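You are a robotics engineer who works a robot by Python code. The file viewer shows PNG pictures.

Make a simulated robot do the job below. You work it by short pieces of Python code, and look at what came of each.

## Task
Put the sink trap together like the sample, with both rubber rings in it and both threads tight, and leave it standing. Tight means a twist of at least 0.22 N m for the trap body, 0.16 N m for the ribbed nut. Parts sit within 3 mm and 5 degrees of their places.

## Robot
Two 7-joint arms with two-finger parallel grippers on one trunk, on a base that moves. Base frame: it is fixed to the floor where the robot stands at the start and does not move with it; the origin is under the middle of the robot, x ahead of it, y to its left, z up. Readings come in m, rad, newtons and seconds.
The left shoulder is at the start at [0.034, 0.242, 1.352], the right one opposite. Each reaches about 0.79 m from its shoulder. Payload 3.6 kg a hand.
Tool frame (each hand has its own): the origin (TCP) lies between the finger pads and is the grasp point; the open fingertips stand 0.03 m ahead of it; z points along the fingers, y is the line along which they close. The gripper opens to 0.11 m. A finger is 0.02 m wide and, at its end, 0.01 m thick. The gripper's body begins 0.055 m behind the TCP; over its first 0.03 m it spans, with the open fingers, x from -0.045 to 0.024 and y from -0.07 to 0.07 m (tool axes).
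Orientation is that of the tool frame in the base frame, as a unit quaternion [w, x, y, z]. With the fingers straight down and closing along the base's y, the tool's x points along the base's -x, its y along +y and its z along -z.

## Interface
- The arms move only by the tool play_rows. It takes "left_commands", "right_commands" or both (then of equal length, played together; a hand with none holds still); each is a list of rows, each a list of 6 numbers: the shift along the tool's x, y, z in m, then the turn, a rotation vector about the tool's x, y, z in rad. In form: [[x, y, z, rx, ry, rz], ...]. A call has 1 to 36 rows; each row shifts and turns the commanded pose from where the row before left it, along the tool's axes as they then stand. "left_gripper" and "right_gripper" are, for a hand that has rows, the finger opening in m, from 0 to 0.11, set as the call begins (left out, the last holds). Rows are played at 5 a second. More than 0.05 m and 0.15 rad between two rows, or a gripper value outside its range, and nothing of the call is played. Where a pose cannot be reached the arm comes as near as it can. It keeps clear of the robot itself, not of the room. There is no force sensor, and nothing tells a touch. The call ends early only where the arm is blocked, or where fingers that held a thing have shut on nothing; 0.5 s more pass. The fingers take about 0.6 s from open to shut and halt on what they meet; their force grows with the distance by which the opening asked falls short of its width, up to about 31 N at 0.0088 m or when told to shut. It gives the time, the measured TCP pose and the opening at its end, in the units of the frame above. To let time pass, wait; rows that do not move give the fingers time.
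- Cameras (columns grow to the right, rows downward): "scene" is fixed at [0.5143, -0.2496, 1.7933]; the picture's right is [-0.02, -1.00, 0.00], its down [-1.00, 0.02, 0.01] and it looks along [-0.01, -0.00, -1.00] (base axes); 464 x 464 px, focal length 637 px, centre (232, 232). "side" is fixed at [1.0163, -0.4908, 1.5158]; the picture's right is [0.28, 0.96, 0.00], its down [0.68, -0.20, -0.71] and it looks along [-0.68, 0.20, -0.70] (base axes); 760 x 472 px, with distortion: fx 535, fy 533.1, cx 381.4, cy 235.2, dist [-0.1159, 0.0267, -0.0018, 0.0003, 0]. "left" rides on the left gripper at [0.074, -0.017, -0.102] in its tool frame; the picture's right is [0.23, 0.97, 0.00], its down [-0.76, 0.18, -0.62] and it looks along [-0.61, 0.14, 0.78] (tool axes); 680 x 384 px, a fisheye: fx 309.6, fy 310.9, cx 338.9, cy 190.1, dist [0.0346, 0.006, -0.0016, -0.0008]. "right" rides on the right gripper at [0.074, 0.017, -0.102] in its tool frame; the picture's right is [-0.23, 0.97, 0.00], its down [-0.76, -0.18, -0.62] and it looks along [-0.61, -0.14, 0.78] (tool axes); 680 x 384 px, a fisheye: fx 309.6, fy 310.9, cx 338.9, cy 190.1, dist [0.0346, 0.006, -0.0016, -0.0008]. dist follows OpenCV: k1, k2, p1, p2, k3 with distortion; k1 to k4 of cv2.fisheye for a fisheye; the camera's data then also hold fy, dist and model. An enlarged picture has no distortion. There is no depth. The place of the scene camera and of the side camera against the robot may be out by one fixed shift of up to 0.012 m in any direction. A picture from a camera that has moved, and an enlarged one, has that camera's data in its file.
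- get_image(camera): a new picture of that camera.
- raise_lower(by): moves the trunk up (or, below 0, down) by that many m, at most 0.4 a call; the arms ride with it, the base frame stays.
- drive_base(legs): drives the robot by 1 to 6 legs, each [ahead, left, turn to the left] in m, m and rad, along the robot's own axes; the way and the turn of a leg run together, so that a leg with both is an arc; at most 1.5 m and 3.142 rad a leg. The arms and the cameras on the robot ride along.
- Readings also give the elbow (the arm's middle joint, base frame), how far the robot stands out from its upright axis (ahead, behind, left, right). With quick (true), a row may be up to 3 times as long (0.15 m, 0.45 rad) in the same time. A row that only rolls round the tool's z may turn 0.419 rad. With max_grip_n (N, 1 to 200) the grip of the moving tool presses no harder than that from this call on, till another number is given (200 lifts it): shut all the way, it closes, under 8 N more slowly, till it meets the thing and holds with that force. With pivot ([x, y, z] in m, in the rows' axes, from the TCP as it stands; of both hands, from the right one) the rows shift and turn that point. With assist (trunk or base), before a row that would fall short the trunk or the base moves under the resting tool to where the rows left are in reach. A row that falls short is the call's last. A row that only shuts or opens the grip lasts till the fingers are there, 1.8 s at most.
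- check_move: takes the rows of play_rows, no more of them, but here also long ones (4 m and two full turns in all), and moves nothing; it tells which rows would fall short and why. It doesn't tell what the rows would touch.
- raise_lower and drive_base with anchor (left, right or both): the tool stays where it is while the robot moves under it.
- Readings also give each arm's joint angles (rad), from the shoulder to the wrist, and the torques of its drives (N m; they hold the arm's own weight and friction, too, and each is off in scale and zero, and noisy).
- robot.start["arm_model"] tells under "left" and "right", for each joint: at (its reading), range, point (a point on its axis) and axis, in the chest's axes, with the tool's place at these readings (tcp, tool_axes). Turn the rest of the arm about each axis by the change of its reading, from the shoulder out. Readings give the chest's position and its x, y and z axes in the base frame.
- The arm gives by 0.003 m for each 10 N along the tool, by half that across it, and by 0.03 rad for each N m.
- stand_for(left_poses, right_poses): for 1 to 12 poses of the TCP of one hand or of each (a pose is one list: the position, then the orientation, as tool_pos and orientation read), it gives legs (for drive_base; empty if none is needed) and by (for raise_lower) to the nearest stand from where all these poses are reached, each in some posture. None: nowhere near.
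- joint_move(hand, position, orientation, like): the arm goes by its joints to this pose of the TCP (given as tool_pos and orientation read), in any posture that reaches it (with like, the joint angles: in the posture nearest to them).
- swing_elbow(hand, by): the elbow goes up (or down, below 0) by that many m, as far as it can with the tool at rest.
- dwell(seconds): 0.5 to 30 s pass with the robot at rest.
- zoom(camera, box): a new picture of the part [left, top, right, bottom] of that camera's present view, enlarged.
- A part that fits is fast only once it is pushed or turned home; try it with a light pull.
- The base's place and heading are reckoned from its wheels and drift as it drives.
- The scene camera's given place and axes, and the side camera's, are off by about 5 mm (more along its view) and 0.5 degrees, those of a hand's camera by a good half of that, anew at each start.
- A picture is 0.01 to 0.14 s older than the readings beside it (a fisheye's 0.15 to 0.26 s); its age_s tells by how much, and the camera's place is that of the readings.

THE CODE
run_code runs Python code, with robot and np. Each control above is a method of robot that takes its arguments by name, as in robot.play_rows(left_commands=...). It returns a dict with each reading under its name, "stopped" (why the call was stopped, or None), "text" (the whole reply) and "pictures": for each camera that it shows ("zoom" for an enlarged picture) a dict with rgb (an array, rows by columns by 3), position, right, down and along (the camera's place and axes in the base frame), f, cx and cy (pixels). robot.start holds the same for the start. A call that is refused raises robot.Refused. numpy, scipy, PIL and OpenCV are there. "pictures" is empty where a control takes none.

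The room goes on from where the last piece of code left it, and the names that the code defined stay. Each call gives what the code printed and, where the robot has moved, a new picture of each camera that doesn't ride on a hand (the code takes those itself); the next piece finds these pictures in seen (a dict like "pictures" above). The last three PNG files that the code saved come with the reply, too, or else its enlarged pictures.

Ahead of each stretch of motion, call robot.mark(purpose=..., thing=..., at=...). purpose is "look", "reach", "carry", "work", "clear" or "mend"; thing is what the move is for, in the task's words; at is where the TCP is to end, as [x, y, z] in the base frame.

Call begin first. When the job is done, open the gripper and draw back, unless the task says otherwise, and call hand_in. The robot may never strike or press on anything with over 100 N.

Request:
begin()

```text
The code runs in /workdir/runs/start0.
time: 0.0
left_tool_pos: [0.3461, -0.0456, 1.1241]
left_orientation: [0.0, 0.0, 1.0, 0.0]
left_gripper_width: 0.1102
left_joint angles: [1.803, 0.052, -1.878, 1.773, -1.862, 1.478, -1.899]
left_joint torques: [14.47, 0.95, 6.77, -0.47, -0.21, -0.19, 0.04]
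left_elbow: [0.3421, 0.2298, 1.4022]
right_tool_pos: [0.1658, -0.5736, 1.089]
right_orientation: [-0.001, 0.0, 1.0, -0.001]
right_gripper_width: 0.1099
right_joint angles: [1.206, 0.182, 1.623, 2.044, 1.136, 2.208, 0.159]
right_joint torques: [8.36, 3.38, -6.54, 2.19, -0.03, 0.07, 0.09]
right_elbow: [0.3106, -0.327, 1.2332]
trunk travel left (down, up): [-0.466, 0.297]
robot x, y, heading: [-0.0017, -0.0002, -0.002]
stands out: [0.416, 0.27, 0.304, 0.643]
chest position: [0.0146, -0.0006, 1.3518]
chest axes: [[0.9992, 0.0, -0.0404], [0.0, 1.0, 0.0002], [0.0404, -0.0002, 0.9992]]
at 0 s; pictures: scene, side
```

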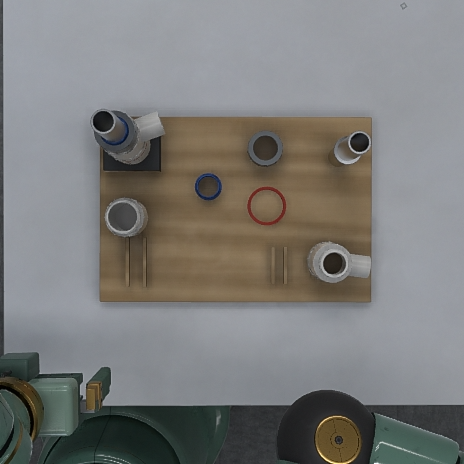

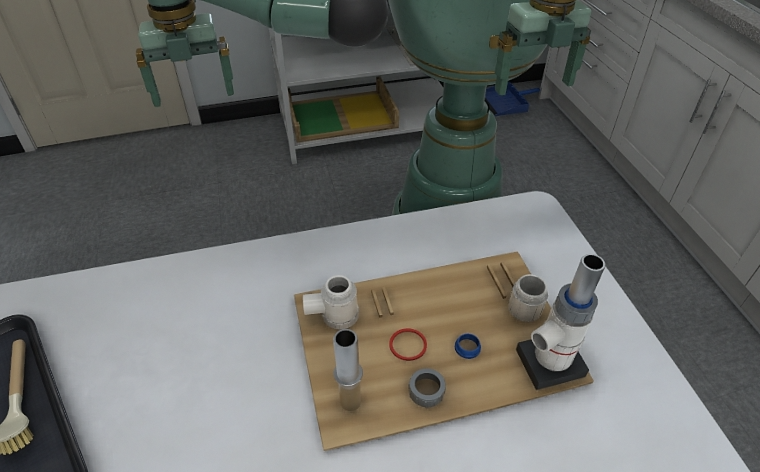

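```python
print(robot.start.keys())
print(robot.start['text'])
print(robot.start['arm_model'])
from PIL import Image
def zs(cam,box,name):
    r=robot.zoom(camera=cam,box=box)
    p=r['pictures']['zoom']
    Image.fromarray(p['rgb']).save(name)
    return p
p=zs('scene',[80,90,390,320],'a.png')
print({k:v for k,v in p.items() if k!='rgb'},p['rgb'].shape)
p=zs('side',[490,240,630,400],'b.png')
p=zs('side',[290,260,500,420],'c.png')
```

```text
dict_keys(['stopped', 'text', 'time', 'left_tool_pos', 'left_orientation', 'left_gripper_width', 'left_joint angles', 'left_joint torques', 'left_elbow', 'right_tool_pos', 'right_orientation', 'right_gripper_width', 'right_joint angles', 'right_joint torques', 'right_elbow', 'trunk travel left (down, up)', 'robot x, y, heading', 'stands out', 'chest position', 'chest axes', 'pictures', 'arm_model'])
time: 0.0
left_tool_pos: [0.3461, -0.0456, 1.1241]
left_orientation: [0.0, 0.0, 1.0, 0.0]
left_gripper_width: 0.1102
left_joint angles: [1.803, 0.052, -1.878, 1.773, -1.862, 1.478, -1.899]
left_joint torques: [14.47, 0.95, 6.77, -0.47, -0.21, -0.19, 0.04]
left_elbow: [0.3421, 0.2298, 1.4022]
right_tool_pos: [0.1658, -0.5736, 1.089]
right_orientation: [-0.001, 0.0, 1.0, -0.001]
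right_gripper_width: 0.1099
right_joint angles: [1.206, 0.182, 1.623, 2.044, 1.136, 2.208, 0.159]
right_joint torques: [8.36, 3.38, -6.54, 2.19, -0.03, 0.07, 0.09]
right_elbow: [0.3106, -0.327, 1.2332]
trunk travel left (down, up): [-0.466, 0.297]
robot x, y, heading: [-0.0017, -0.0002, -0.002]
stands out: [0.416, 0.27, 0.304, 0.643]
chest position: [0.0146, -0.0006, 1.3518]
chest axes: [[0.9992, 0.0, -0.0404], [0.0, 1.0, 0.0002], [0.0404, -0.0002, 0.9992]]
{'left': {'at': [1.8024, 0.05184, -1.8778, 1.7736, -1.86262, 1.47794, -1.89944], 'range': [[-1.15192, 2.96706], [-0.40143, 2.56563], [-2.56563, 2.56563], [0.03491, 2.51327], [-2.86234, 2.86234], [-2.86234, 2.86234], [-3.00197, 3.00197]], 'point': [[0.0195, 0.174, 0.0002], [0.0195, 0.242, 0.0002], [0.1104, 0.2468, 0.0217], [0.3261, 0.2304, 0.0636], [0.3471, 0.1394, 0.0387], [0.3314, -0.0453, -0.0246], [0.3336, -0.0453, -0.0795]], 'axis': [[0.0, -1.0, 0.0002], [-0.2298, 0.0002, 0.9732], [-0.9719, -0.0518, -0.2295], [0.2039, 0.3016, -0.9314], [0.0806, 0.9429, 0.323], [0.7987, 0.2796, 0.5328], [-0.0404, 0.0002, 0.9992]], 'slides': [False, False, False, False, False, False, False], 'tcp': [0.339, -0.0453, -0.2144], 'tool_axes': [[-0.9992, 0.0001, -0.0404], [0.0001, 1.0, -0.0002], [0.0404, -0.0002, -0.9992]]}, 'right': {'at': [1.20637, 0.18221, 1.62368, 2.04361, 1.13691, 2.20854, 0.15813], 'range': [[-1.15192, 2.96706], [-0.40143, 2.56563], [-2.56563, 2.56563], [0.03491, 2.51327], [-2.86234, 2.86234], [-2.86234, 2.86234], [-3.00197, 3.00197]], 'point': [[0.0195, -0.1734, 0.0003], [0.0195, -0.2414, 0.0003], [0.1055, -0.2584, -0.0325], [0.3007, -0.3266, -0.1085], [0.2681, -0.4174, -0.1014], [0.1533, -0.5724, -0.0676], [0.1556, -0.5724, -0.1225]], 'axis': [[0.0, -1.0, 0.0002], [-0.3561, -0.0002, -0.9345], [0.919, -0.1813, -0.3501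], [-0.3466, 0.0518, -0.9366], [-0.5858, -0.7917, 0.173], [0.1564, -0.8554, -0.4938], [0.0405, -0.0005, -0.9992]], 'slides': [False, False, False, False, False, False, False], 'tcp': [0.161, -0.5725, -0.2574], 'tool_axes': [[-0.9992, 0.0001, -0.0405], [0.0001, 1.0, -0.0005], [0.0405, -0.0005, -0.9992]]}}
{'position': array([ 0.5143, -0.2496,  1.7933]), 'right': array([-0.0235, -0.9997,  0.0018]), 'down': array([-0.9997,  0.0235,  0.0062]), 'along': array([-0.0062, -0.0017, -1.    ]), 'f': 954.1, 'cx': 227.5, 'cy': 272.4, 'age_s': 0.077} (464, 464, 3)
at 0 s; pictures: a.png, b.png, c.png
```

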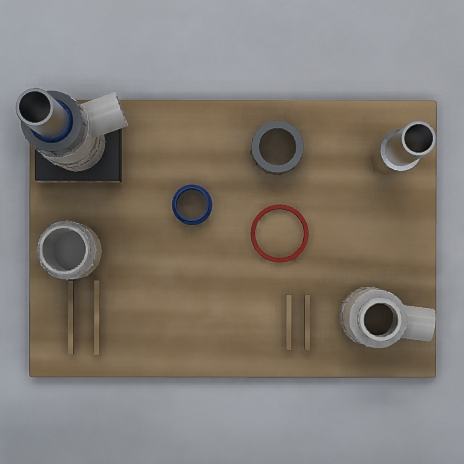

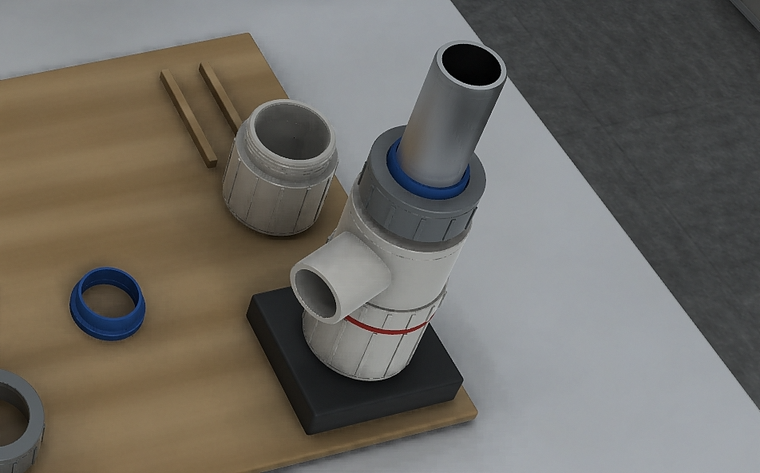

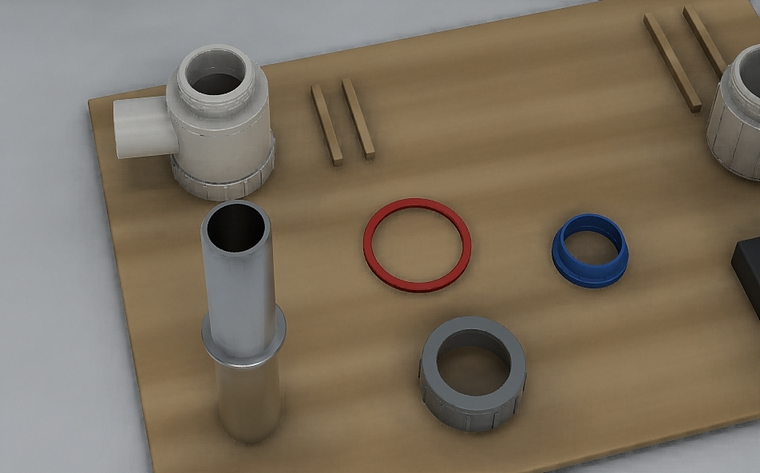

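```python
Z={}
Z['s_sample']=zs('side',[510,248,630,385],'a.png')
Z['s_sample_top']=zs('side',[540,275,615,335],'b.png')
Z['s_sample_bot']=zs('side',[520,315,600,380],'c.png')
```

```text
at 0 s; pictures: a.png, b.png, c.png
```

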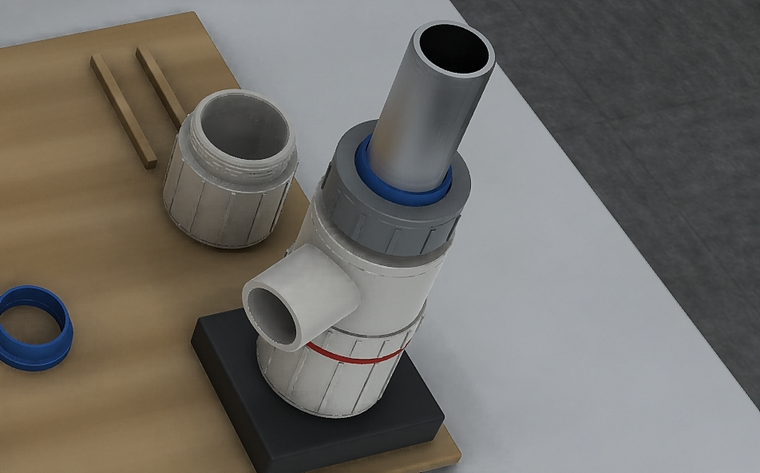

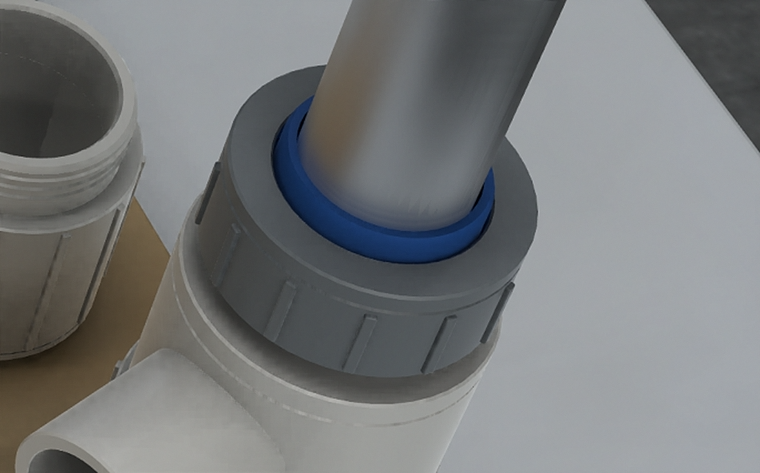

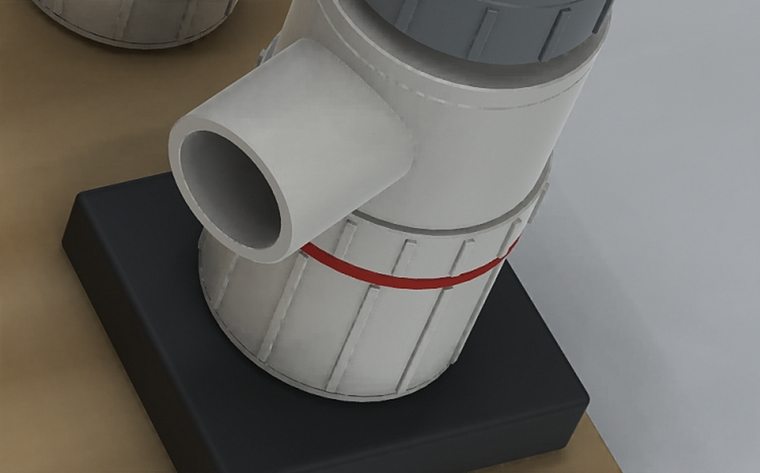

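```python
Z['s_cup']=zs('side',[495,268,565,328],'a.png')
Z['s_blue']=zs('side',[440,325,495,367],'b.png')
Z['s_pipe']=zs('side',[315,322,385,416],'c.png')
```

```text
at 0 s; pictures: a.png, b.png, c.png
```

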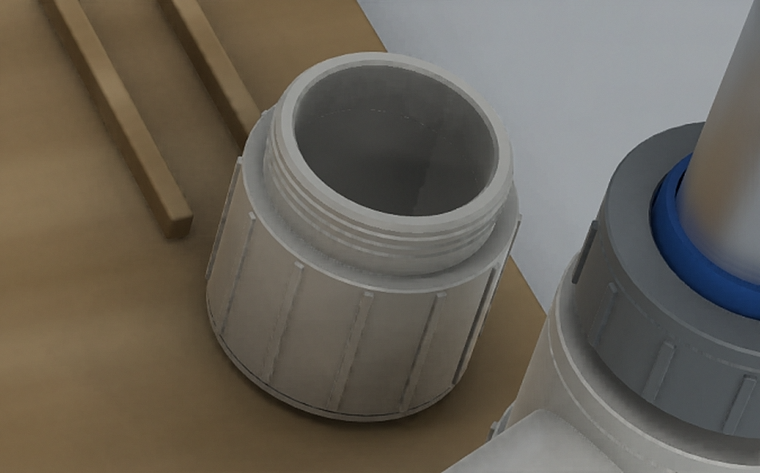

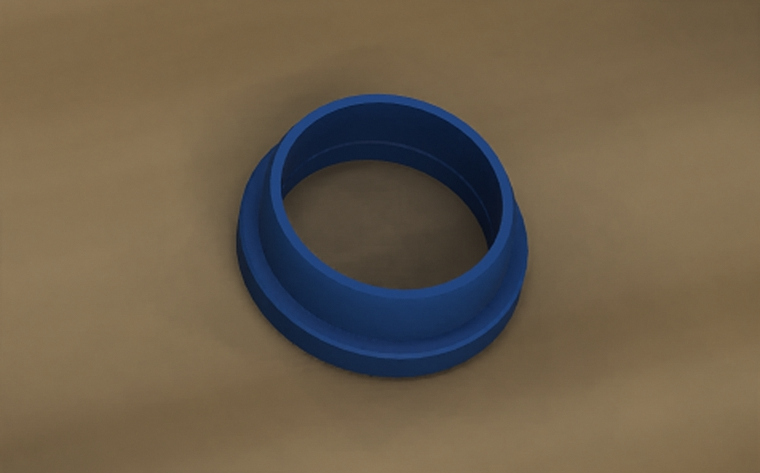

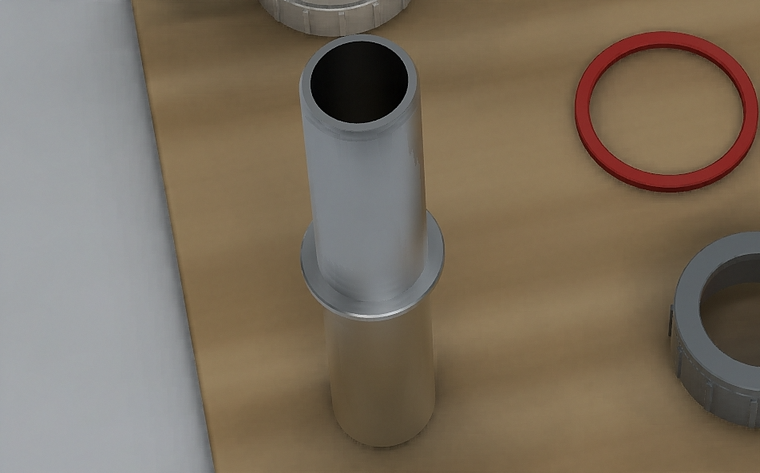

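```python
Z['s_body']=zs('side',[295,270,370,336],'a.png')
Z['s_nut']=zs('side',[395,360,460,412],'b.png')
Z['s_red']=zs('side',[380,320,436,368],'c.png')
```

```text
at 0 s; pictures: a.png, b.png, c.png
```

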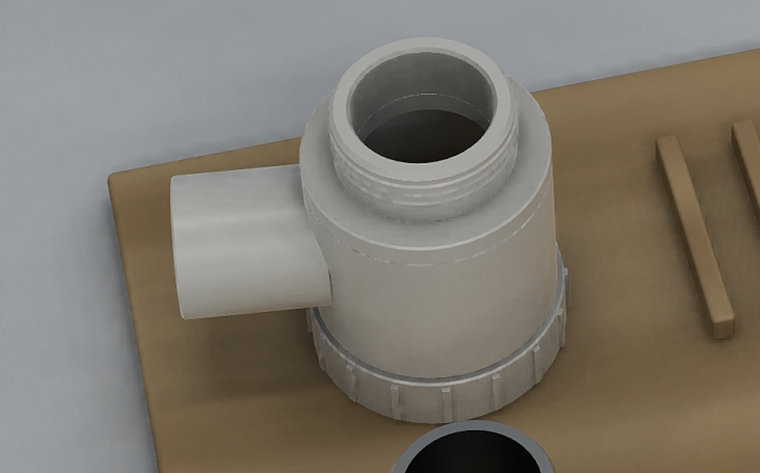

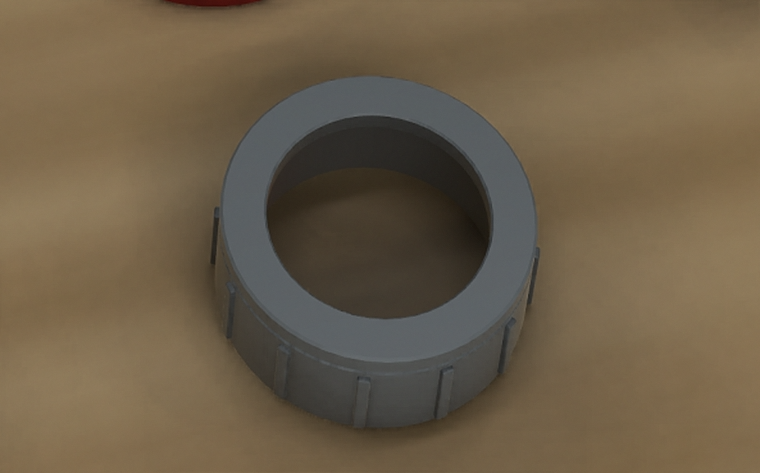

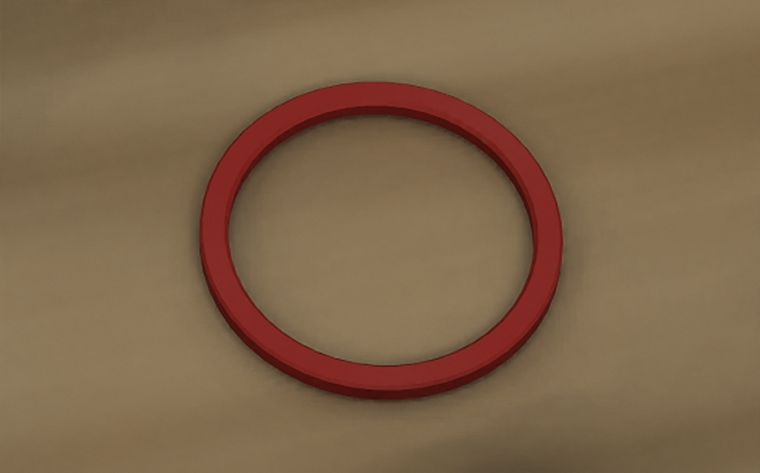

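```python
Z['t_sample']=zs('scene',[85,95,170,180],'a.png')
Z['t_cup']=zs('scene',[88,180,166,258],'b.png')
Z['t_pipe']=zs('scene',[312,110,390,188],'c.png')
```

```text
at 0 s; pictures: a.png, b.png, c.png
```

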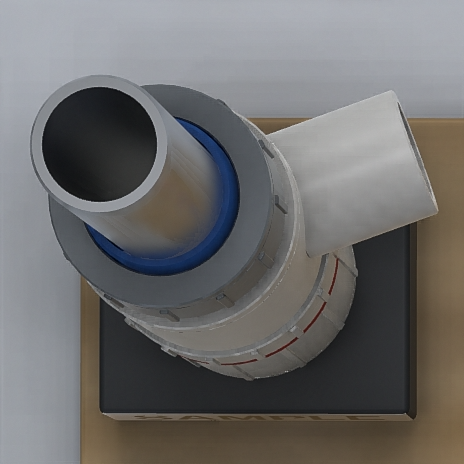

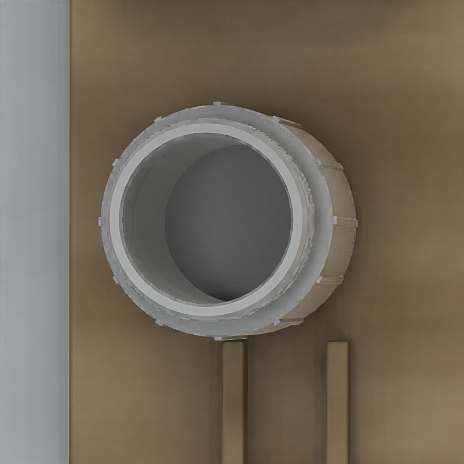

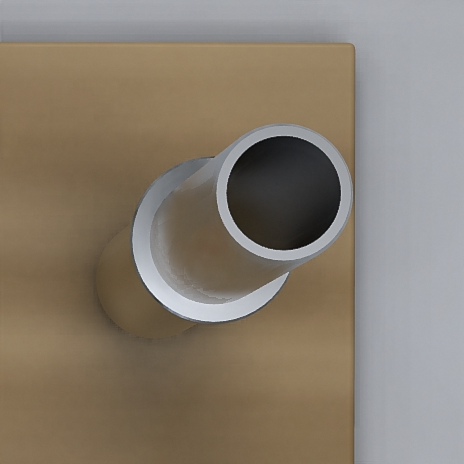

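```python
Z['t_body']=zs('scene',[299,223,377,301],'a.png')
Z['t_nut']=zs('scene',[226,110,304,188],'b.png')
Z['t_rings']=zs('scene',[188,145,294,251],'c.png')
```

```text
at 0 s; pictures: a.png, b.png, c.png
```

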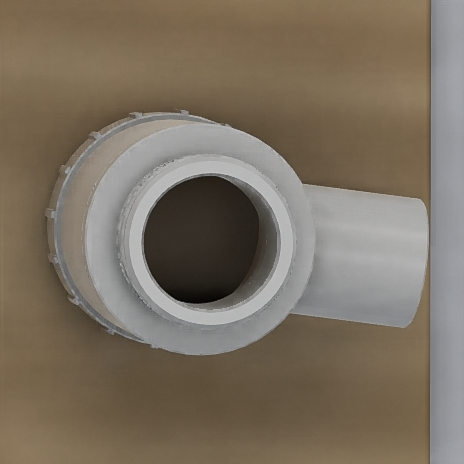

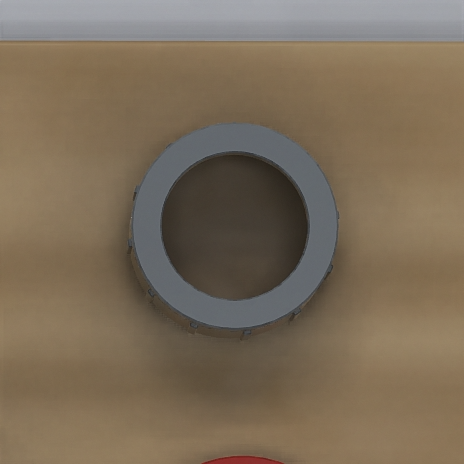

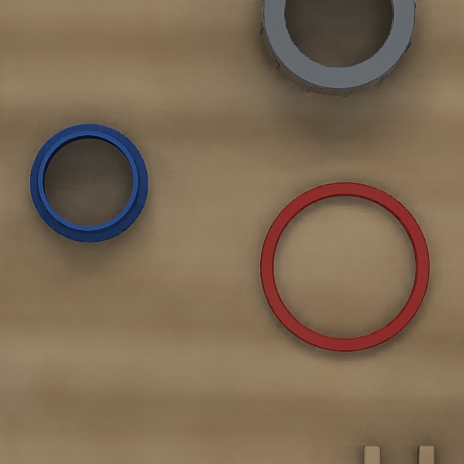

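```python
import cv2
from scipy.optimize import least_squares
from scipy.ndimage import map_coordinates, gaussian_filter
from scipy.spatial.transform import Rotation as Rot
np.set_printoptions(precision=4,suppress=True,linewidth=160)
def camR(p): 
    M=np.array([p['right'],p['down'],p['along']],float)
    u,s,vt=np.linalg.svd(M); return u@vt
def proj(p,X):
    X=np.atleast_2d(X); c=(X-np.array(p['position']))@camR(p).T
    return np.c_[p['cx']+p['f']*c[:,0]/c[:,2], p['cy']+p.get('fy',p['f'])*c[:,1]/c[:,2]]
def ray(p,uv):
    uv=np.atleast_2d(uv).astype(float)
    d=np.c_[(uv[:,0]-p['cx'])/p['f'],(uv[:,1]-p['cy'])/p.get('fy',p['f']),np.ones(len(uv))]@camR(p)
    return d/np.linalg.norm(d,axis=1)[:,None]
def onz(p,uv,z):
    d=ray(p,uv); o=np.array(p['position']); return o+d*((z-o[2])/d[:,2])[:,None]
def tri(obs):
    A=np.zeros((3,3));b=np.zeros(3)
    for p,uv in obs:
        d=ray(p,uv)[0];M=np.eye(3)-np.outer(d,d);A+=M;b+=M@np.array(p['position'])
    X=np.linalg.solve(A,b)
    e=[np.linalg.norm(np.cross(X-np.array(p['position']),ray(p,uv)[0])) for p,uv in obs]
    return X,np.array(e)
for k,p in Z.items(): print(k,{a:b for a,b in p.items() if a!='rgb'})
print('red',tri([(Z['t_rings'],(345,266.5)),(Z['s_red'],(381,235))]))
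print('blue top',tri([(Z['t_rings'],(88,180.5)),(Z['s_blue'],(392,196))]))
print('nut top',tri([(Z['t_nut'],(235.5,225.5)),(Z['s_nut'],(379,217))]))
print('cup top',tri([(Z['t_cup'],(206.5,220)),(Z['s_cup'],(396,141))]))
print('body top',tri([(Z['t_body'],(212,242)),(Z['s_body'],(422,105))]))
print('pipe top',tri([(Z['t_pipe'],(283.5,193)),(Z['s_pipe'],(359,82))]))
print('pipe flange',tri([(Z['t_pipe'],(215,239)),(Z['s_pipe'],(373,255))]))
print('sample pipe top',tri([(Z['t_sample'],(100,144)),(Z['s_sample'],(454,48.5))]))
```

```text
s_sample {'position': array([ 1.0163, -0.4908,  1.5158]), 'right': array([0.2784, 0.9605, 0.    ]), 'down': array([ 0.6771, -0.1962, -0.7093]), 'along': array([-0.6812,  0.1975, -0.7049]), 'f': 1767.2, 'cx': -259.3, 'cy': -43.0, 'age_s': 0.097}
s_sample_top {'position': array([ 1.0163, -0.4908,  1.5158]), 'right': array([0.2784, 0.9605, 0.    ]), 'down': array([ 0.6771, -0.1962, -0.7093]), 'along': array([-0.6812,  0.1975, -0.7049]), 'f': 4032.3, 'cx': -1128.8, 'cy': -305.0, 'age_s': 0.097}
s_sample_bot {'position': array([ 1.0163, -0.4908,  1.5158]), 'right': array([0.2784, 0.9605, 0.    ]), 'down': array([ 0.6771, -0.1962, -0.7093]), 'along': array([-0.6812,  0.1975, -0.7049]), 'f': 3675.1, 'cx': -874.1, 'cy': -557.0, 'age_s': 0.097}
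s_cup {'position': array([ 1.0163, -0.4908,  1.5158]), 'right': array([0.2784, 0.9605, 0.    ]), 'down': array([ 0.6771, -0.1962, -0.7093]), 'along': array([-0.6812,  0.1975, -0.7049]), 'f': 4089.9, 'cx': -771.2, 'cy': -253.2, 'age_s': 0.097}
s_blue {'position': array([ 1.0163, -0.4908,  1.5158]), 'right': array([0.2784, 0.9605, 0.    ]), 'down': array([ 0.6771, -0.1962, -0.7093]), 'along': array([-0.6812,  0.1975, -0.7049]), 'f': 5807.1, 'cx': -564.4, 'cy': -983.6, 'age_s': 0.097}
s_pipe {'position': array([ 1.0163, -0.4908,  1.5158]), 'right': array([0.2784, 0.9605, 0.    ]), 'down': array([ 0.6771, -0.1962, -0.7093]), 'along': array([-0.6812,  0.1975, -0.7049]), 'f': 2602.7, 'cx': 535.4, 'cy': -425.4, 'age_s': 0.097}
s_body {'position': array([ 1.0163, -0.4908,  1.5158]), 'right': array([0.2784, 0.9605, 0.    ]), 'down': array([ 0.6771, -0.1962, -0.7093]), 'along': array([-0.6812,  0.1975, -0.7049]), 'f': 3772.0, 'cx': 727.0, 'cy': -246.7, 'age_s': 0.097}
s_nut {'position': array([ 1.0163, -0.4908,  1.5158]), 'right': array([0.2784, 0.9605, 0.    ]), 'down': array([ 0.6771, -0.1962, -0.7093]), 'along': array([-0.6812,  0.1975, -0.7049]), 'f': 4655.2, 'cx': -27.4, 'cy': -1098.3, 'age_s': 0.097}
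s_red {'position': array([ 1.0163, -0.4908,  1.5158]), 'right': array([0.2784, 0.9605, 0.    ]), 'down': array([ 0.6771, -0.1962, -0.7093]), 'along': array([-0.6812,  0.1975, -0.7049]), 'f': 5139.9, 'cx': 122.0, 'cy': -820.6, 'age_s': 0.097}
t_sample {'position': array([ 0.5143, -0.2496,  1.7933]), 'right': array([-0.0235, -0.9997,  0.0018]), 'down': array([-0.9997,  0.0235,  0.0062]), 'along': array([-0.0062, -0.0017, -1.    ]), 'f': 3479.5, 'cx': 802.4, 'cy': 747.9, 'age_s': 0.077}
t_cup {'position': array([ 0.5143, -0.2496,  1.7933]), 'right': array([-0.0235, -0.9997,  0.0018]), 'down': array([-0.9997,  0.0235,  0.0062]), 'along': array([-0.0062, -0.0017, -1.    ]), 'f': 3791.8, 'cx': 856.6, 'cy': 309.3, 'age_s': 0.077}
t_pipe {'position': array([ 0.5143, -0.2496,  1.7933]), 'right': array([-0.0235, -0.9997,  0.0018]), 'down': array([-0.9997,  0.0235,  0.0062]), 'along': array([-0.0062, -0.0017, -1.    ]), 'f': 3791.8, 'cx': -475.9, 'cy': 725.7, 'age_s': 0.077}
t_body {'position': array([ 0.5143, -0.2496,  1.7933]), 'right': array([-0.0235, -0.9997,  0.0018]), 'down': array([-0.9997,  0.0235,  0.0062]), 'along': array([-0.0062, -0.0017, -1.    ]), 'f': 3791.8, 'cx': -398.6, 'cy': 53.5, 'age_s': 0.077}
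t_nut {'position': array([ 0.5143, -0.2496,  1.7933]), 'right': array([-0.0235, -0.9997,  0.0018]), 'down': array([-0.9997,  0.0235,  0.0062]), 'along': array([-0.0062, -0.0017, -1.    ]), 'f': 3791.8, 'cx': 35.7, 'cy': 725.7, 'age_s': 0.077}
t_rings {'position': array([ 0.5143, -0.2496,  1.7933]), 'right': array([-0.0235, -0.9997,  0.0018]), 'down': array([-0.9997,  0.0235,  0.0062]), 'along': array([-0.0062, -0.0017, -1.    ]), 'f': 2790.2, 'cx': 192.6, 'cy': 380.8, 'age_s': 0.077}
red (array([ 0.5487, -0.3087,  0.7627]), array([0.0001, 0.0001]))
blue top (array([ 0.5818, -0.215 ,  0.7748]), array([0.0002, 0.0002]))
nut top (array([ 0.6397, -0.3078,  0.7834]), array([0.0003, 0.0003]))
cup top (array([ 0.5352, -0.0852,  0.8225]), array([0.0003, 0.0003]))
body top (array([ 0.4577, -0.4027,  0.8437]), array([0.0004, 0.0004]))
pipe top (array([ 0.6253, -0.4258,  0.9353]), array([0.0002, 0.0002]))
pipe flange (array([ 0.6255, -0.4261,  0.8487]), array([0.0001, 0.0001]))
sample pipe top (array([ 0.6495, -0.0956,  1.0061]), array([0.0001, 0.0001]))
at 0 s; pictures: none, as the robot has not moved
```

```python
def circ(c,r,n=120,a0=0,a1=2*np.pi,nrm=None):
    t=np.linspace(a0,a1,n,endpoint=False)
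    P=np.c_[r*np.cos(t),r*np.sin(t),0*t]
    if nrm is not None:
        nrm=np.array(nrm)/np.linalg.norm(nrm); ax=np.cross([0,0,1],nrm); s=np.linalg.norm(ax)
        if s>1e-9: P=Rot.from_rotvec(ax/s*np.arctan2(s,nrm[2])).apply(P)
    return P+np.array(c)
def edges(p,c,r,w=5,n=120,a0=0,a1=2*np.pi,nrm=None,sig=0.8):
    im=np.stack([gaussian_filter(p['rgb'][...,k].astype(float),sig) for k in range(3)],-1)
    u=proj(p,circ(c,r,n,a0,a1,nrm)); u2=proj(p,circ(c,r,n,a0+1e-3,a1+1e-3,nrm))
    t=u2-u;t/=np.linalg.norm(t,axis=1)[:,None];N=np.c_[t[:,1],-t[:,0]]
    s=np.arange(-w,w+.01,.25);out=[];
    for i in range(n):
        q=u[i]+s[:,None]*N[i]
        if q.min()<1 or q[:,0].max()>im.shape[1]-2 or q[:,1].max()>im.shape[0]-2: continue
        v=np.stack([map_coordinates(im[...,k],[q[:,1]-.5,q[:,0]-.5],order=1) for k in range(3)],-1)
        g=gaussian_filter(np.linalg.norm(np.gradient(v,axis=0),axis=1),2)*4
        j=g.argmax()
        if 0<j<len(s)-1 and g[j]>3: out.append(q[j])
    return np.array(out).reshape(-1,2)
def fitc(ps,c,r,ws=(6,3,2),fixz=False,fixr=False,arcs=None):
    x=np.r_[c,r]
    for w in ws:
        E=[edges(p,x[:3],x[3],w,**(dict(a0=arcs[i][0],a1=arcs[i][1]) if arcs and arcs[i] else {})) for i,p in enumerate(ps)]
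        def res(x):
            o=[(np.linalg.norm(onz(p,e,x[2])[:,:2]-x[:2],axis=1)-x[3])*1000 for p,e in zip(ps,E)]
            if fixz:o.append([(x[2]-c[2])*1e6])
            if fixr:o.append([(x[3]-r)*1e6])
            return np.concatenate(o)
        s=least_squares(res,x,loss='cauchy',f_scale=.15,x_scale=.001);x=s.x
    return x,np.median(abs(s.fun)),[len(e) for e in E]
def over(p,cs,name=None,sc=1):
    im=p['rgb'].copy()
    if sc!=1: im=cv2.resize(im,None,fx=sc,fy=sc,interpolation=cv2.INTER_CUBIC)
    for x in cs:
        for u in proj(p,circ(x[:3],x[3],72)):
            if np.all(abs(u)<1e4): cv2.circle(im,(int(u[0]*sc),int(u[1]*sc)),0 if sc==1 else 1,(0,255,0),-1)
    if name: Image.fromarray(im).save(name)
    return im
C={}
for nm,ks,c,r in [('red_o',['t_rings','s_red'],[.5487,-.3087,.7627],.031),('red_i',['t_rings','s_red'],[.5487,-.3087,.7627],.0265),
 ('blue_ti',['t_rings','s_blue'],[.5818,-.215,.7748],.0165),('blue_to',['t_rings','s_blue'],[.5818,-.215,.7748],.018),
 ('blue_bo',['t_rings','s_blue'],[.5818,-.215,.7635],.0217),
 ('nut_i',['t_nut','s_nut'],[.6397,-.3078,.7834],.0198),('nut_o',['t_nut','s_nut'],[.6397,-.3078,.7834],.0272),
 ('cup_i',['t_cup','s_cup'],[.5352,-.0852,.8225],.022),('cup_o',['t_cup','s_cup'],[.5352,-.0852,.8225],.0245),
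 ('body_i',['t_body','s_body'],[.4577,-.4027,.8437],.017),('body_o',['t_body','s_body'],[.4577,-.4027,.8437],.0206),
 ('pipe_i',['t_pipe','s_pipe'],[.6253,-.4258,.9353],.013),('pipe_o',['t_pipe','s_pipe'],[.6253,-.4258,.9353],.015),
 ('pipe_f',['t_pipe','s_pipe'],[.6253,-.4258,.8487],.021),
 ('spipe_i',['t_sample','s_sample'],[.6495,-.0956,1.0061],.013),('spipe_o',['t_sample','s_sample'],[.6495,-.0956,1.0061],.015)]:
    x,e,n=fitc([Z[k] for k in ks],c,r,ws=(4,3,2));C[nm]=x;print(nm,x,round(e,3),n)
```

```text
red_o [ 0.5485 -0.3086  0.7633  0.0313] 0.079 [101, 116]
red_i [ 0.5485 -0.3086  0.763   0.0262] 0.086 [120, 112]
blue_ti [ 0.5817 -0.2151  0.7749  0.0166] 0.093 [120, 120]
blue_to [ 0.5817 -0.215   0.7749  0.0182] 0.102 [120, 115]
blue_bo [ 0.5816 -0.215   0.7643  0.0218] 0.078 [120, 72]
nut_i [ 0.6398 -0.3075  0.7835  0.0198] 0.057 [118, 37]
nut_o [ 0.6397 -0.3078  0.7838  0.0274] 0.127 [93, 107]
cup_i [ 0.5351 -0.0852  0.8218  0.0223] 0.015 [108, 54]
cup_o [ 0.5351 -0.0855  0.8239  0.0246] 0.07 [120, 95]
body_i [ 0.4573 -0.4028  0.8426  0.0167] 0.089 [95, 80]
body_o [ 0.4573 -0.4028  0.8437  0.0205] 0.035 [120, 41]
pipe_i [ 0.6253 -0.4257  0.9354  0.0129] 0.112 [120, 120]
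pipe_o [ 0.6254 -0.4259  0.9356  0.0152] 0.096 [108, 108]
pipe_f [ 0.6253 -0.4261  0.85    0.0208] 0.061 [57, 50]
spipe_i [ 0.6494 -0.0954  1.0059  0.0129] 0.057 [120, 120]
spipe_o [ 0.6494 -0.0954  1.0059  0.0152] 0.061 [107, 109]
at 0 s; pictures: none, as the robot has not moved
```

```python
def stack(xy,l): return [np.r_[xy,z,r] for z,r in l]
def zfront(p,uv,xy,r):
    # height at which ray hits cylinder radius r about xy (near side)
    d=ray(p,uv)[0];o=np.array(p['position']);q=o[:2]-np.array(xy)
    a=d[:2]@d[:2];b=2*q@d[:2];c=q@q-r*r
    t=(-b-np.sqrt(b*b-4*a*c))/2/a
    return round((o+t*d)[2],4)
sx=[.6494,-.0954]
for nm,ks,c,r in [('snut_i',['t_sample','s_sample_top'],sx+[.93],.0198),('snut_o',['t_sample','s_sample_top'],sx+[.93],.0274)]:
    pass
p=Z['s_sample_top']
print('nut top outer',zfront(p,(370,297),sx,.0274),'nut inner',zfront(p,(400,264),sx,.0198),'blue top',zfront(p,(400,238),sx,.0182),zfront(p,(400,231),sx,.0166),'nut bottom',zfront(p,(385,378),sx,.028),'body shoulder',zfront(p,(370,404),sx,.030))
p=Z['s_sample_bot']
print('collar top',zfront(p,(430,234),sx,.0315),'red top',zfront(p,(420,278),sx,.0313),'red bot',zfront(p,(420,289),sx,.0313),'cup bottom',zfront(p,(360,401),sx,.029))
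p=Z['s_cup'];cx=[.5351,-.0853]
print('cup shoulder',zfront(p,(385,287),cx,.030),'cup bottom',zfront(p,(350,421),cx,.029),'neck base',zfront(p,(390,274),cx,.025))
p=Z['s_body'];bx=[.4573,-.4028]
print('body shoulder',zfront(p,(430,248),bx,.029),'collar top',zfront(p,(440,386),bx,.0315),'bottom',zfront(p,(440,423),bx,.0315))
p=Z['s_pipe'];px=[.6253,-.426]
print('pipe bottom',zfront(p,(384,447),px,.016),'flange',zfront(p,(376,315),px,.021),zfront(p,(376,321),px,.021))
p=Z['s_nut'];nx=[.6397,-.3077]
print('nut bottom',zfront(p,(385,428),nx,.028))
p=Z['s_red'];print('red',zfront(p,(385,389),[.5485,-.3086],.0313),zfront(p,(385,399),[.5485,-.3086],.0313))
p=Z['s_blue'];print('blue',zfront(p,(395,358),[.5817,-.215],.0218),zfront(p,(395,377),[.5817,-.215],.0218))
over(Z['s_cup'],stack(cx,[(.8235,.0246),(.8085,.030),(.762,.030)]),'a.png')
over(Z['t_cup'],stack(cx,[(.8235,.0246),(.8085,.030),(.762,.030)]),'b.png',2)
over(Z['t_body'],stack(bx,[(.8437,.0206),(.828,.029),(.776,.0315),(.76,.0315)]),'c.png',2)
```

```text
nut top outer 0.9298 nut inner 0.9313 blue top 0.9366 0.9366 nut bottom 0.9081 body shoulder 0.9026
collar top 0.8527 red top 0.8357 red bot 0.8315 cup bottom 0.7818
cup shoulder 0.8088 cup bottom 0.7589 neck base 0.8073
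body shoulder 0.8268 collar top 0.7769 bottom 0.762
pipe bottom 0.7633 flange 0.8516 0.8483
nut bottom 0.7616
red 0.7637 0.7606
blue 0.7647 0.7595
at 0 s; pictures: a.png, b.png, c.png
```

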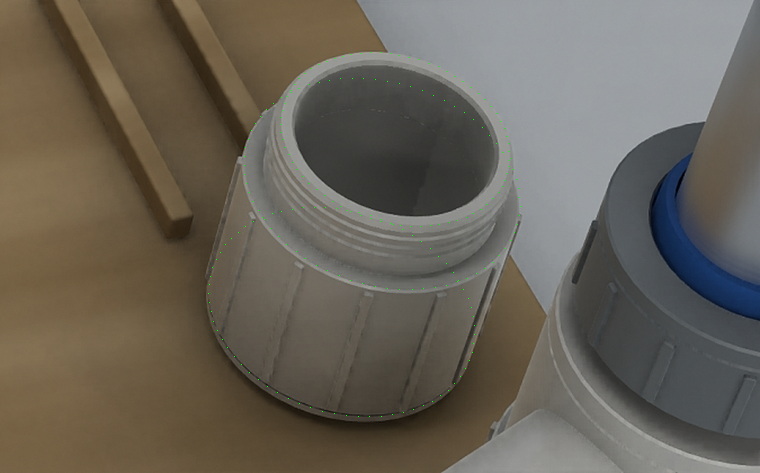

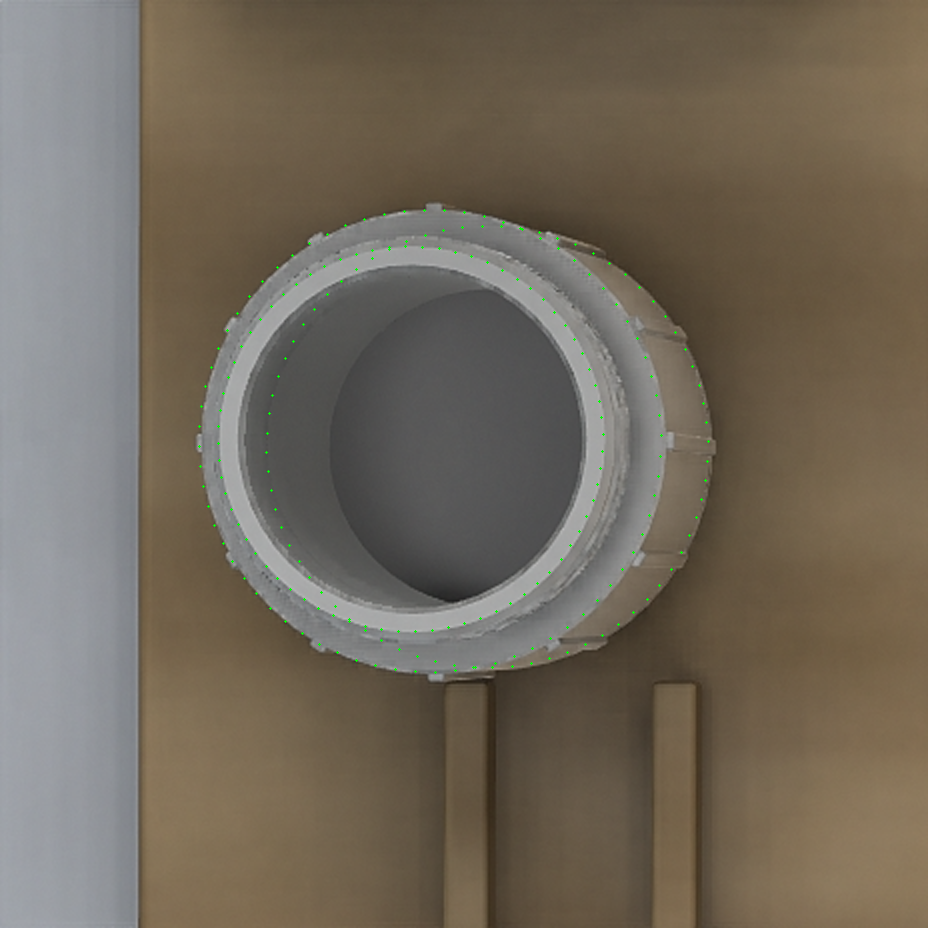

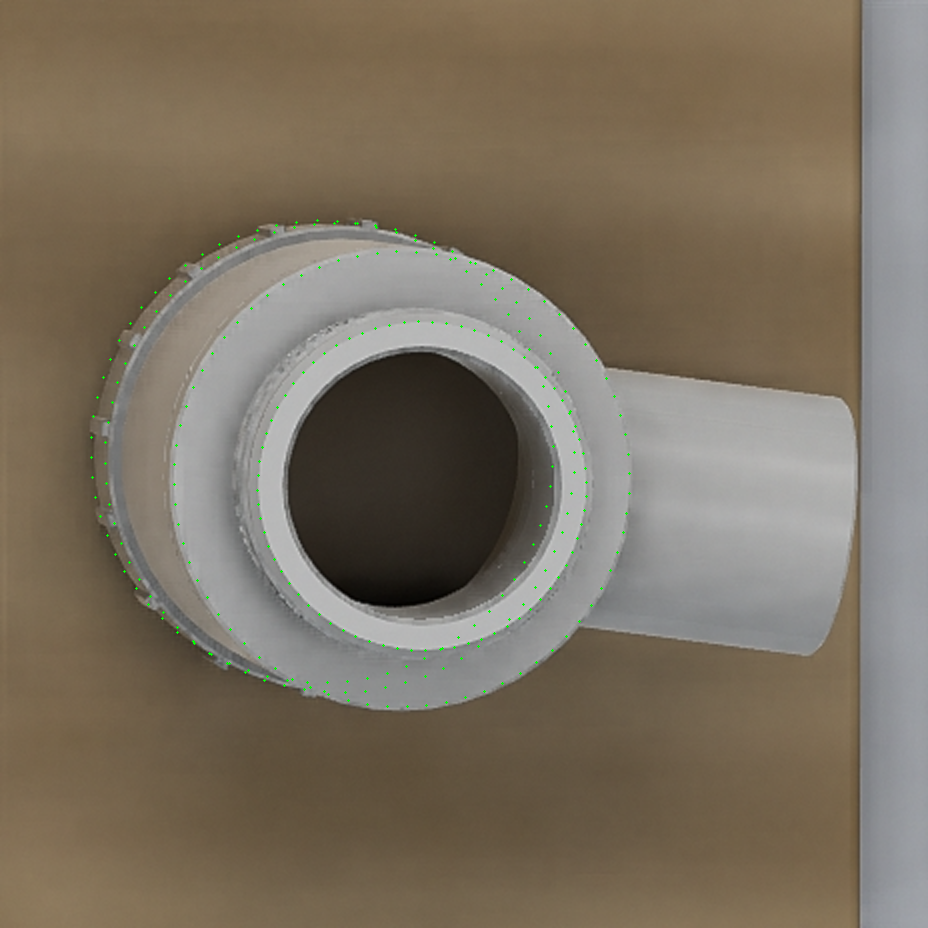

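```python
Z['s_rg']=zs('side',[110,0,270,115],'a.png')
Z['s_lg']=zs('side',[465,0,620,110],'b.png')
l=robot.get_image(camera='left');r=robot.get_image(camera='right')
print({k:v for k,v in l['pictures']['left'].items() if k!='rgb'})
print(l['text'])
Image.fromarray(np.vstack([l['pictures']['left']['rgb'],r['pictures']['right']['rgb']])).save('c.png')
```

```text
{'position': array([ 0.2728, -0.0618,  1.2256]), 'right': array([-0.2272,  0.9739,  0.0007]), 'down': array([0.7622, 0.1773, 0.6226]), 'along': array([ 0.6062,  0.142 , -0.7825]), 'f': 309.6, 'cx': 338.9, 'cy': 190.1, 'fy': 310.9, 'dist': array([ 0.0346,  0.006 , -0.0016, -0.0008]), 'model': 'fisheye', 'age_s': 0.192}
taken
at 0 s; pictures: a.png, b.png, c.png
```

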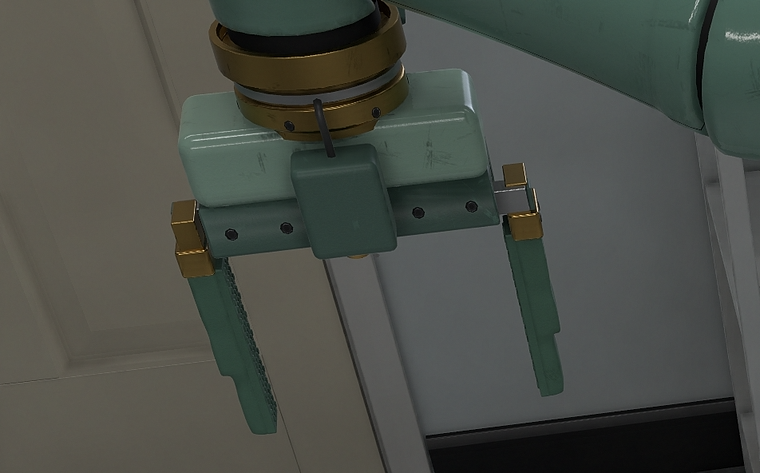

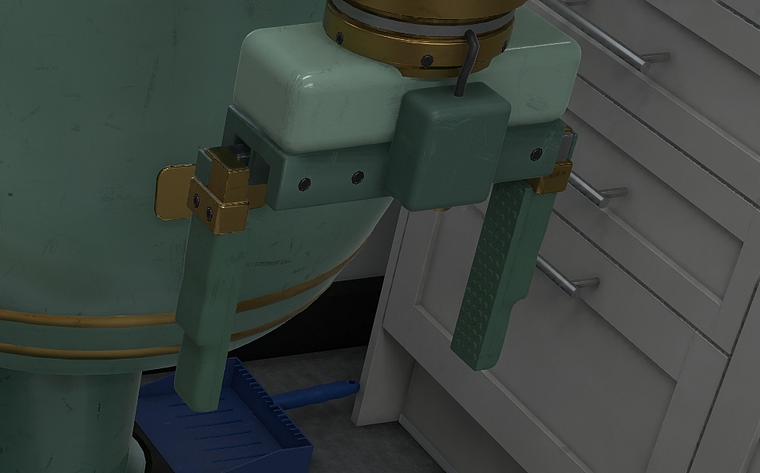

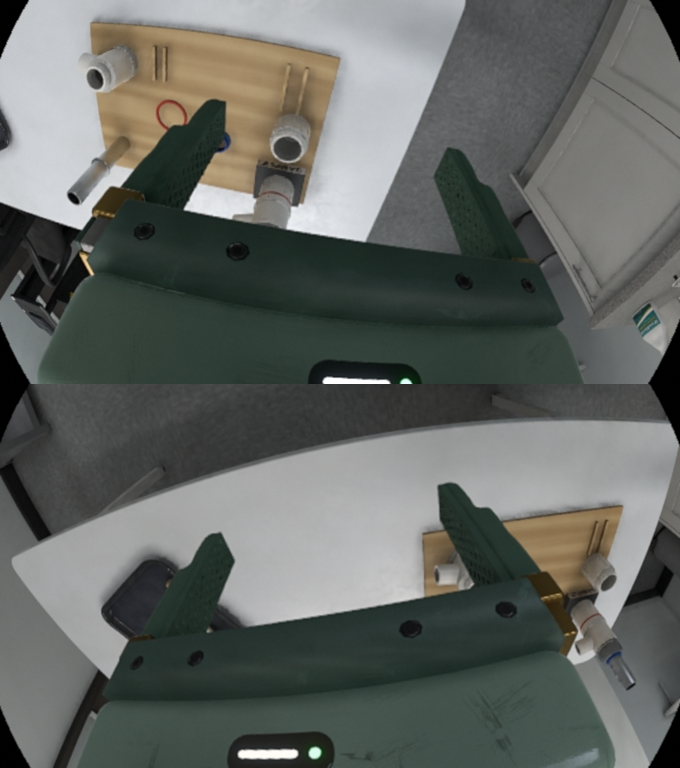

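```python
def q2R(q): return Rot.from_quat([q[1],q[2],q[3],q[0]]).as_matrix()
def R2q(R): q=Rot.from_matrix(R).as_quat(); return np.r_[q[3],q[:3]]
def Rz(a): return Rot.from_rotvec([0,0,a]).as_matrix()
D0=np.diag([-1.,1,-1])
def down(yaw): return Rz(np.radians(yaw))@D0
def side(az,pitch):
    a,p=np.radians([az,pitch]); z=np.array([np.cos(a)*np.cos(p),np.sin(a)*np.cos(p),-np.sin(p)])
    x=np.array([np.cos(a)*np.sin(p),np.sin(a)*np.sin(p),np.cos(p)]); return np.c_[x,np.cross(z,x),z]
def pose(p,R): return [float(v) for v in np.r_[p,R2q(R)]]
AM=robot.start['arm_model']
def fk(h,q,full=False):
    m=AM[h];R=np.eye(3);t=np.zeros(3);pts=[];axs=[]
    for i in range(7):
        a=np.array(m['axis'][i]);a=a/np.linalg.norm(a);P=np.array(m['point'][i])
        pts.append(R@P+t);axs.append(R@a)
        Ri=Rot.from_rotvec(a*(q[i]-m['at'][i])).as_matrix()
        t=t+R@(P-Ri@P);R=R@Ri
    T=R@np.array(m['tool_axes']).T
    p=R@np.array(m['tcp'])+t
    return (p,T,np.array(pts),np.array(axs)) if full else (p,T)
def ik(h,p,R,chp,chR,q0,wq=.02):
    pc=chR.T@(np.array(p)-chp);Rc=chR.T@R;rg=np.array(AM[h]['range'])
    def res(q):
        a,b=fk(h,q);return np.r_[(a-pc)*10,Rot.from_matrix(b@Rc.T).as_rotvec()*2,(q-q0)*wq]
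    s=least_squares(res,np.clip(q0,rg[:,0]+1e-3,rg[:,1]-1e-3),bounds=(rg[:,0],rg[:,1]))
    return s.x,np.linalg.norm(s.fun[:3])/10,np.linalg.norm(s.fun[3:6])/2
W=np.array([.47,-.21])
L=[pose([.535,-.085,.79],side(-55,25)),pose([*W,.79],side(-65,25))]
Rr=[pose([.5485,-.3086,.79],down(0)),pose([.457,-.403,.83],down(90)),pose([.625,-.426,.93],down(0)),pose([.64,-.308,.80],down(0)),pose([.582,-.215,.79],down(0)),pose([*W,1.09],down(0)),pose([*W,.88],down(0))]
print(robot.stand_for(left_poses=L,right_poses=Rr)['text'])
print(robot.stand_for(left_poses=L)['text'])
print(robot.stand_for(right_poses=Rr)['text'])
for h in ['left','right']:
    P=np.array(AM[h]['point']);print(np.linalg.norm(P[3]-P[1]),np.linalg.norm(P[5]-P[3]),np.linalg.norm(np.array(AM[h]['tcp'])-P[5]))
Z['s_rob']=zs('side',[330,0,600,240],'a.png')
```

```text
legs: [[0.0, -0.075, 0.0], [0.0, 0.0, 0.262]]
by: -0.3
legs: []
by: -0.3
legs: [[0.0, 0.0, 0.262]]
by: -0.3
0.31330126076988585 0.28951307397076215 0.18995209922504147
0.3133207940753374 0.2895120204758345 0.18995615283533202
at 0 s; pictures: scene, side, a.png
```

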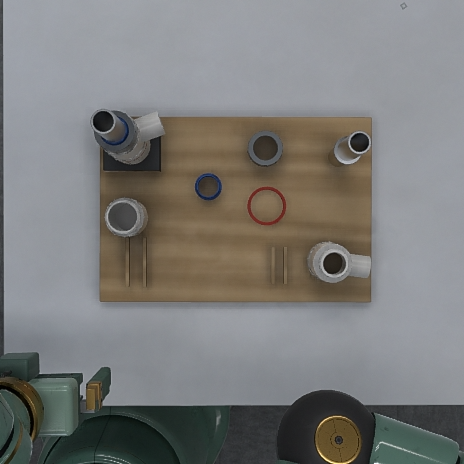

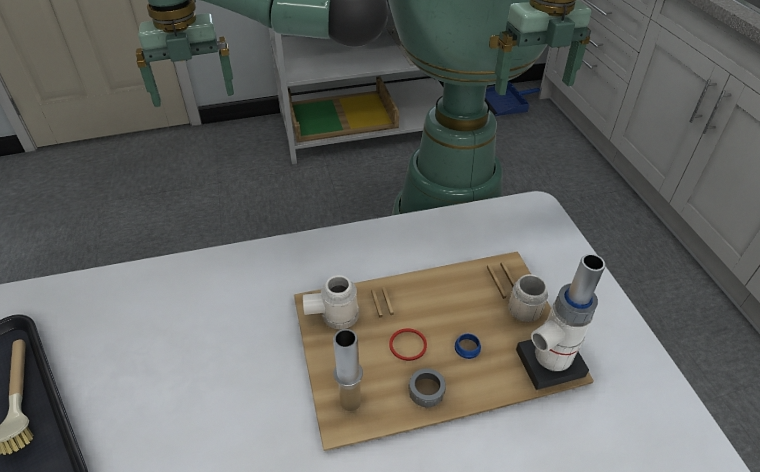

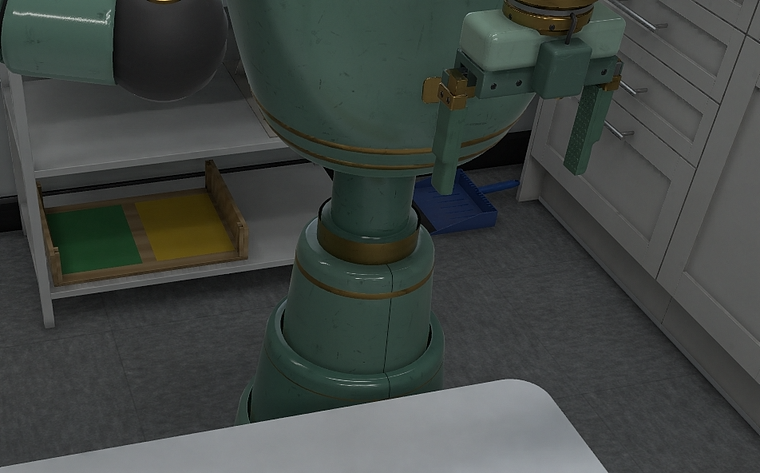

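```python
p=Z['s_rob']
def zaxis(p,uv,xy):
    d=ray(p,uv)[0];o=np.array(p['position']);q=np.array(xy)-o[:2];t=q@d[:2]/(d[:2]@d[:2]);X=o+t*d
    return X,np.linalg.norm(X[:2]-xy)
for uv in [(333,190),(415,190),(250,95),(535,110),(228,10),(298,255),(275,330)]: print(uv,zaxis(p,uv,[0,0]))
for r in (.13,.15,.17): print(r,zfront(p,(385,163),[0,0],r))
S=seen['scene'];print('table edge',onz(S,[(250,405),(455,405),(3,200)],.75))
print('board',onz(S,[(100,301),(371,301),(371,117)],.76))
print('rails',onz(S,[(127,287),(145,287),(145,238),(273,283),(273,247),(285,247)],.766))
print('rail top',tri([(Z['t_cup'],(338,342)),(Z['s_cup'],(178,219))]))
# outlet
print('outlet',tri([(Z['t_body'],(415,263)),(Z['s_body'],(178,247))]))
print(onz(Z['t_body'],[(421,199),(405,327)],.803))
print('plate',onz(Z['t_sample'],[(101,413),(411,413),(411,230)],.781))
for h in ['left','right']:
    print(h,[robot.get_image(camera=h).keys()])
```

```text
(333, 190) (array([-0.0173, -0.0397,  0.8779]), np.float64(0.043277348965402036))
(415, 190) (array([0.0266, 0.0487, 0.8879]), np.float64(0.05548155051053803))
(250, 95) (array([-0.0464, -0.1408,  0.999 ]), np.float64(0.14819222577634136))
(535, 110) (array([0.0973, 0.1414, 1.0095]), np.float64(0.1716769281644049))
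(228, 10) (array([-0.0506, -0.1667,  1.0952]), np.float64(0.1742508460681918))
(298, 255) (array([-0.0298, -0.075 ,  0.7828]), np.float64(0.08072657803435156))
(275, 330) (array([-0.0368, -0.0988,  0.6612]), np.float64(0.10540748794685041))
0.13 0.9869
0.15 0.9975
0.17 1.0082
table edge [[ 0.2235 -0.2742  0.75  ]
 [ 0.2155 -0.6104  0.75  ]
 [ 0.5689  0.1218  0.75  ]]
board [[ 0.401  -0.0347  0.76  ]
 [ 0.3906 -0.4742  0.76  ]
 [ 0.6888 -0.4808  0.76  ]]
rails [[ 0.4232 -0.08    0.766 ]
 [ 0.4226 -0.109   0.766 ]
 [ 0.5015 -0.1109  0.766 ]
 [ 0.4241 -0.3155  0.766 ]
 [ 0.4822 -0.3168  0.766 ]
 [ 0.4817 -0.3362  0.766 ]]
rail top (array([ 0.5022, -0.1107,  0.7644]), array([0.0003, 0.0003]))
outlet (array([ 0.4484, -0.4626,  0.8006]), array([0.0005, 0.0005]))
[[ 0.4651 -0.4645  0.803 ]
 [ 0.4317 -0.4596  0.803 ]]
plate [[ 0.6101 -0.0498  0.781 ]
 [ 0.608  -0.1398  0.781 ]
 [ 0.6611 -0.1411  0.781 ]]
left [dict_keys(['stopped', 'text', 'taken', 'pictures'])]
right [dict_keys(['stopped', 'text', 'taken', 'pictures'])]
at 0 s; pictures: none, as the robot has not moved
```

```python
st=robot.start
def tp(h,s=None):
    s=s or st; return np.array(s[h+'_tool_pos'],float),q2R(s[h+'_orientation'])
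def box_edges(lo,hi):
    V=np.array([[x,y,z] for x in (lo[0],hi[0]) for y in (lo[1],hi[1]) for z in (lo[2],hi[2])])
    return [(V[i],V[j]) for i in range(8) for j in range(i) if bin(i^j).count('1')==1]
def drawg(p,h,name=None,off=(0,0,0),sc=2,s=None,body=True,im=None):
    s=s or st;P,R=tp(h,s);w=s[h+'_gripper_width']/2
    if im is None: im=cv2.resize(p['rgb'],None,fx=sc,fy=sc,interpolation=cv2.INTER_CUBIC); im=(255*(im/255.)**.7).astype(np.uint8)
    B=[([-.01,w,0],[.01,w+.01,.03]),([-.01,-w-.01,0],[.01,-w,.03])]+([([-.045,-.07,-.085],[.024,.07,-.055])] if body else [])
    for lo,hi in B:
        for a,b in box_edges(lo,hi):
            u=proj(p,np.array([a,b])@R.T+P+off)*sc
            cv2.line(im,tuple(int(v) for v in u[0]),tuple(int(v) for v in u[1]),(255,0,0),1)
    if name:Image.fromarray(im).save(name)
    return im
drawg(Z['s_lg'],'left','a.png');drawg(Z['s_rg'],'right','b.png')
Z['t_lg']=zs('scene',[0,340,124,464],'c.png');drawg(Z['t_lg'],'left','c.png');
```

```text
at 0 s; pictures: a.png, b.png, c.png
```

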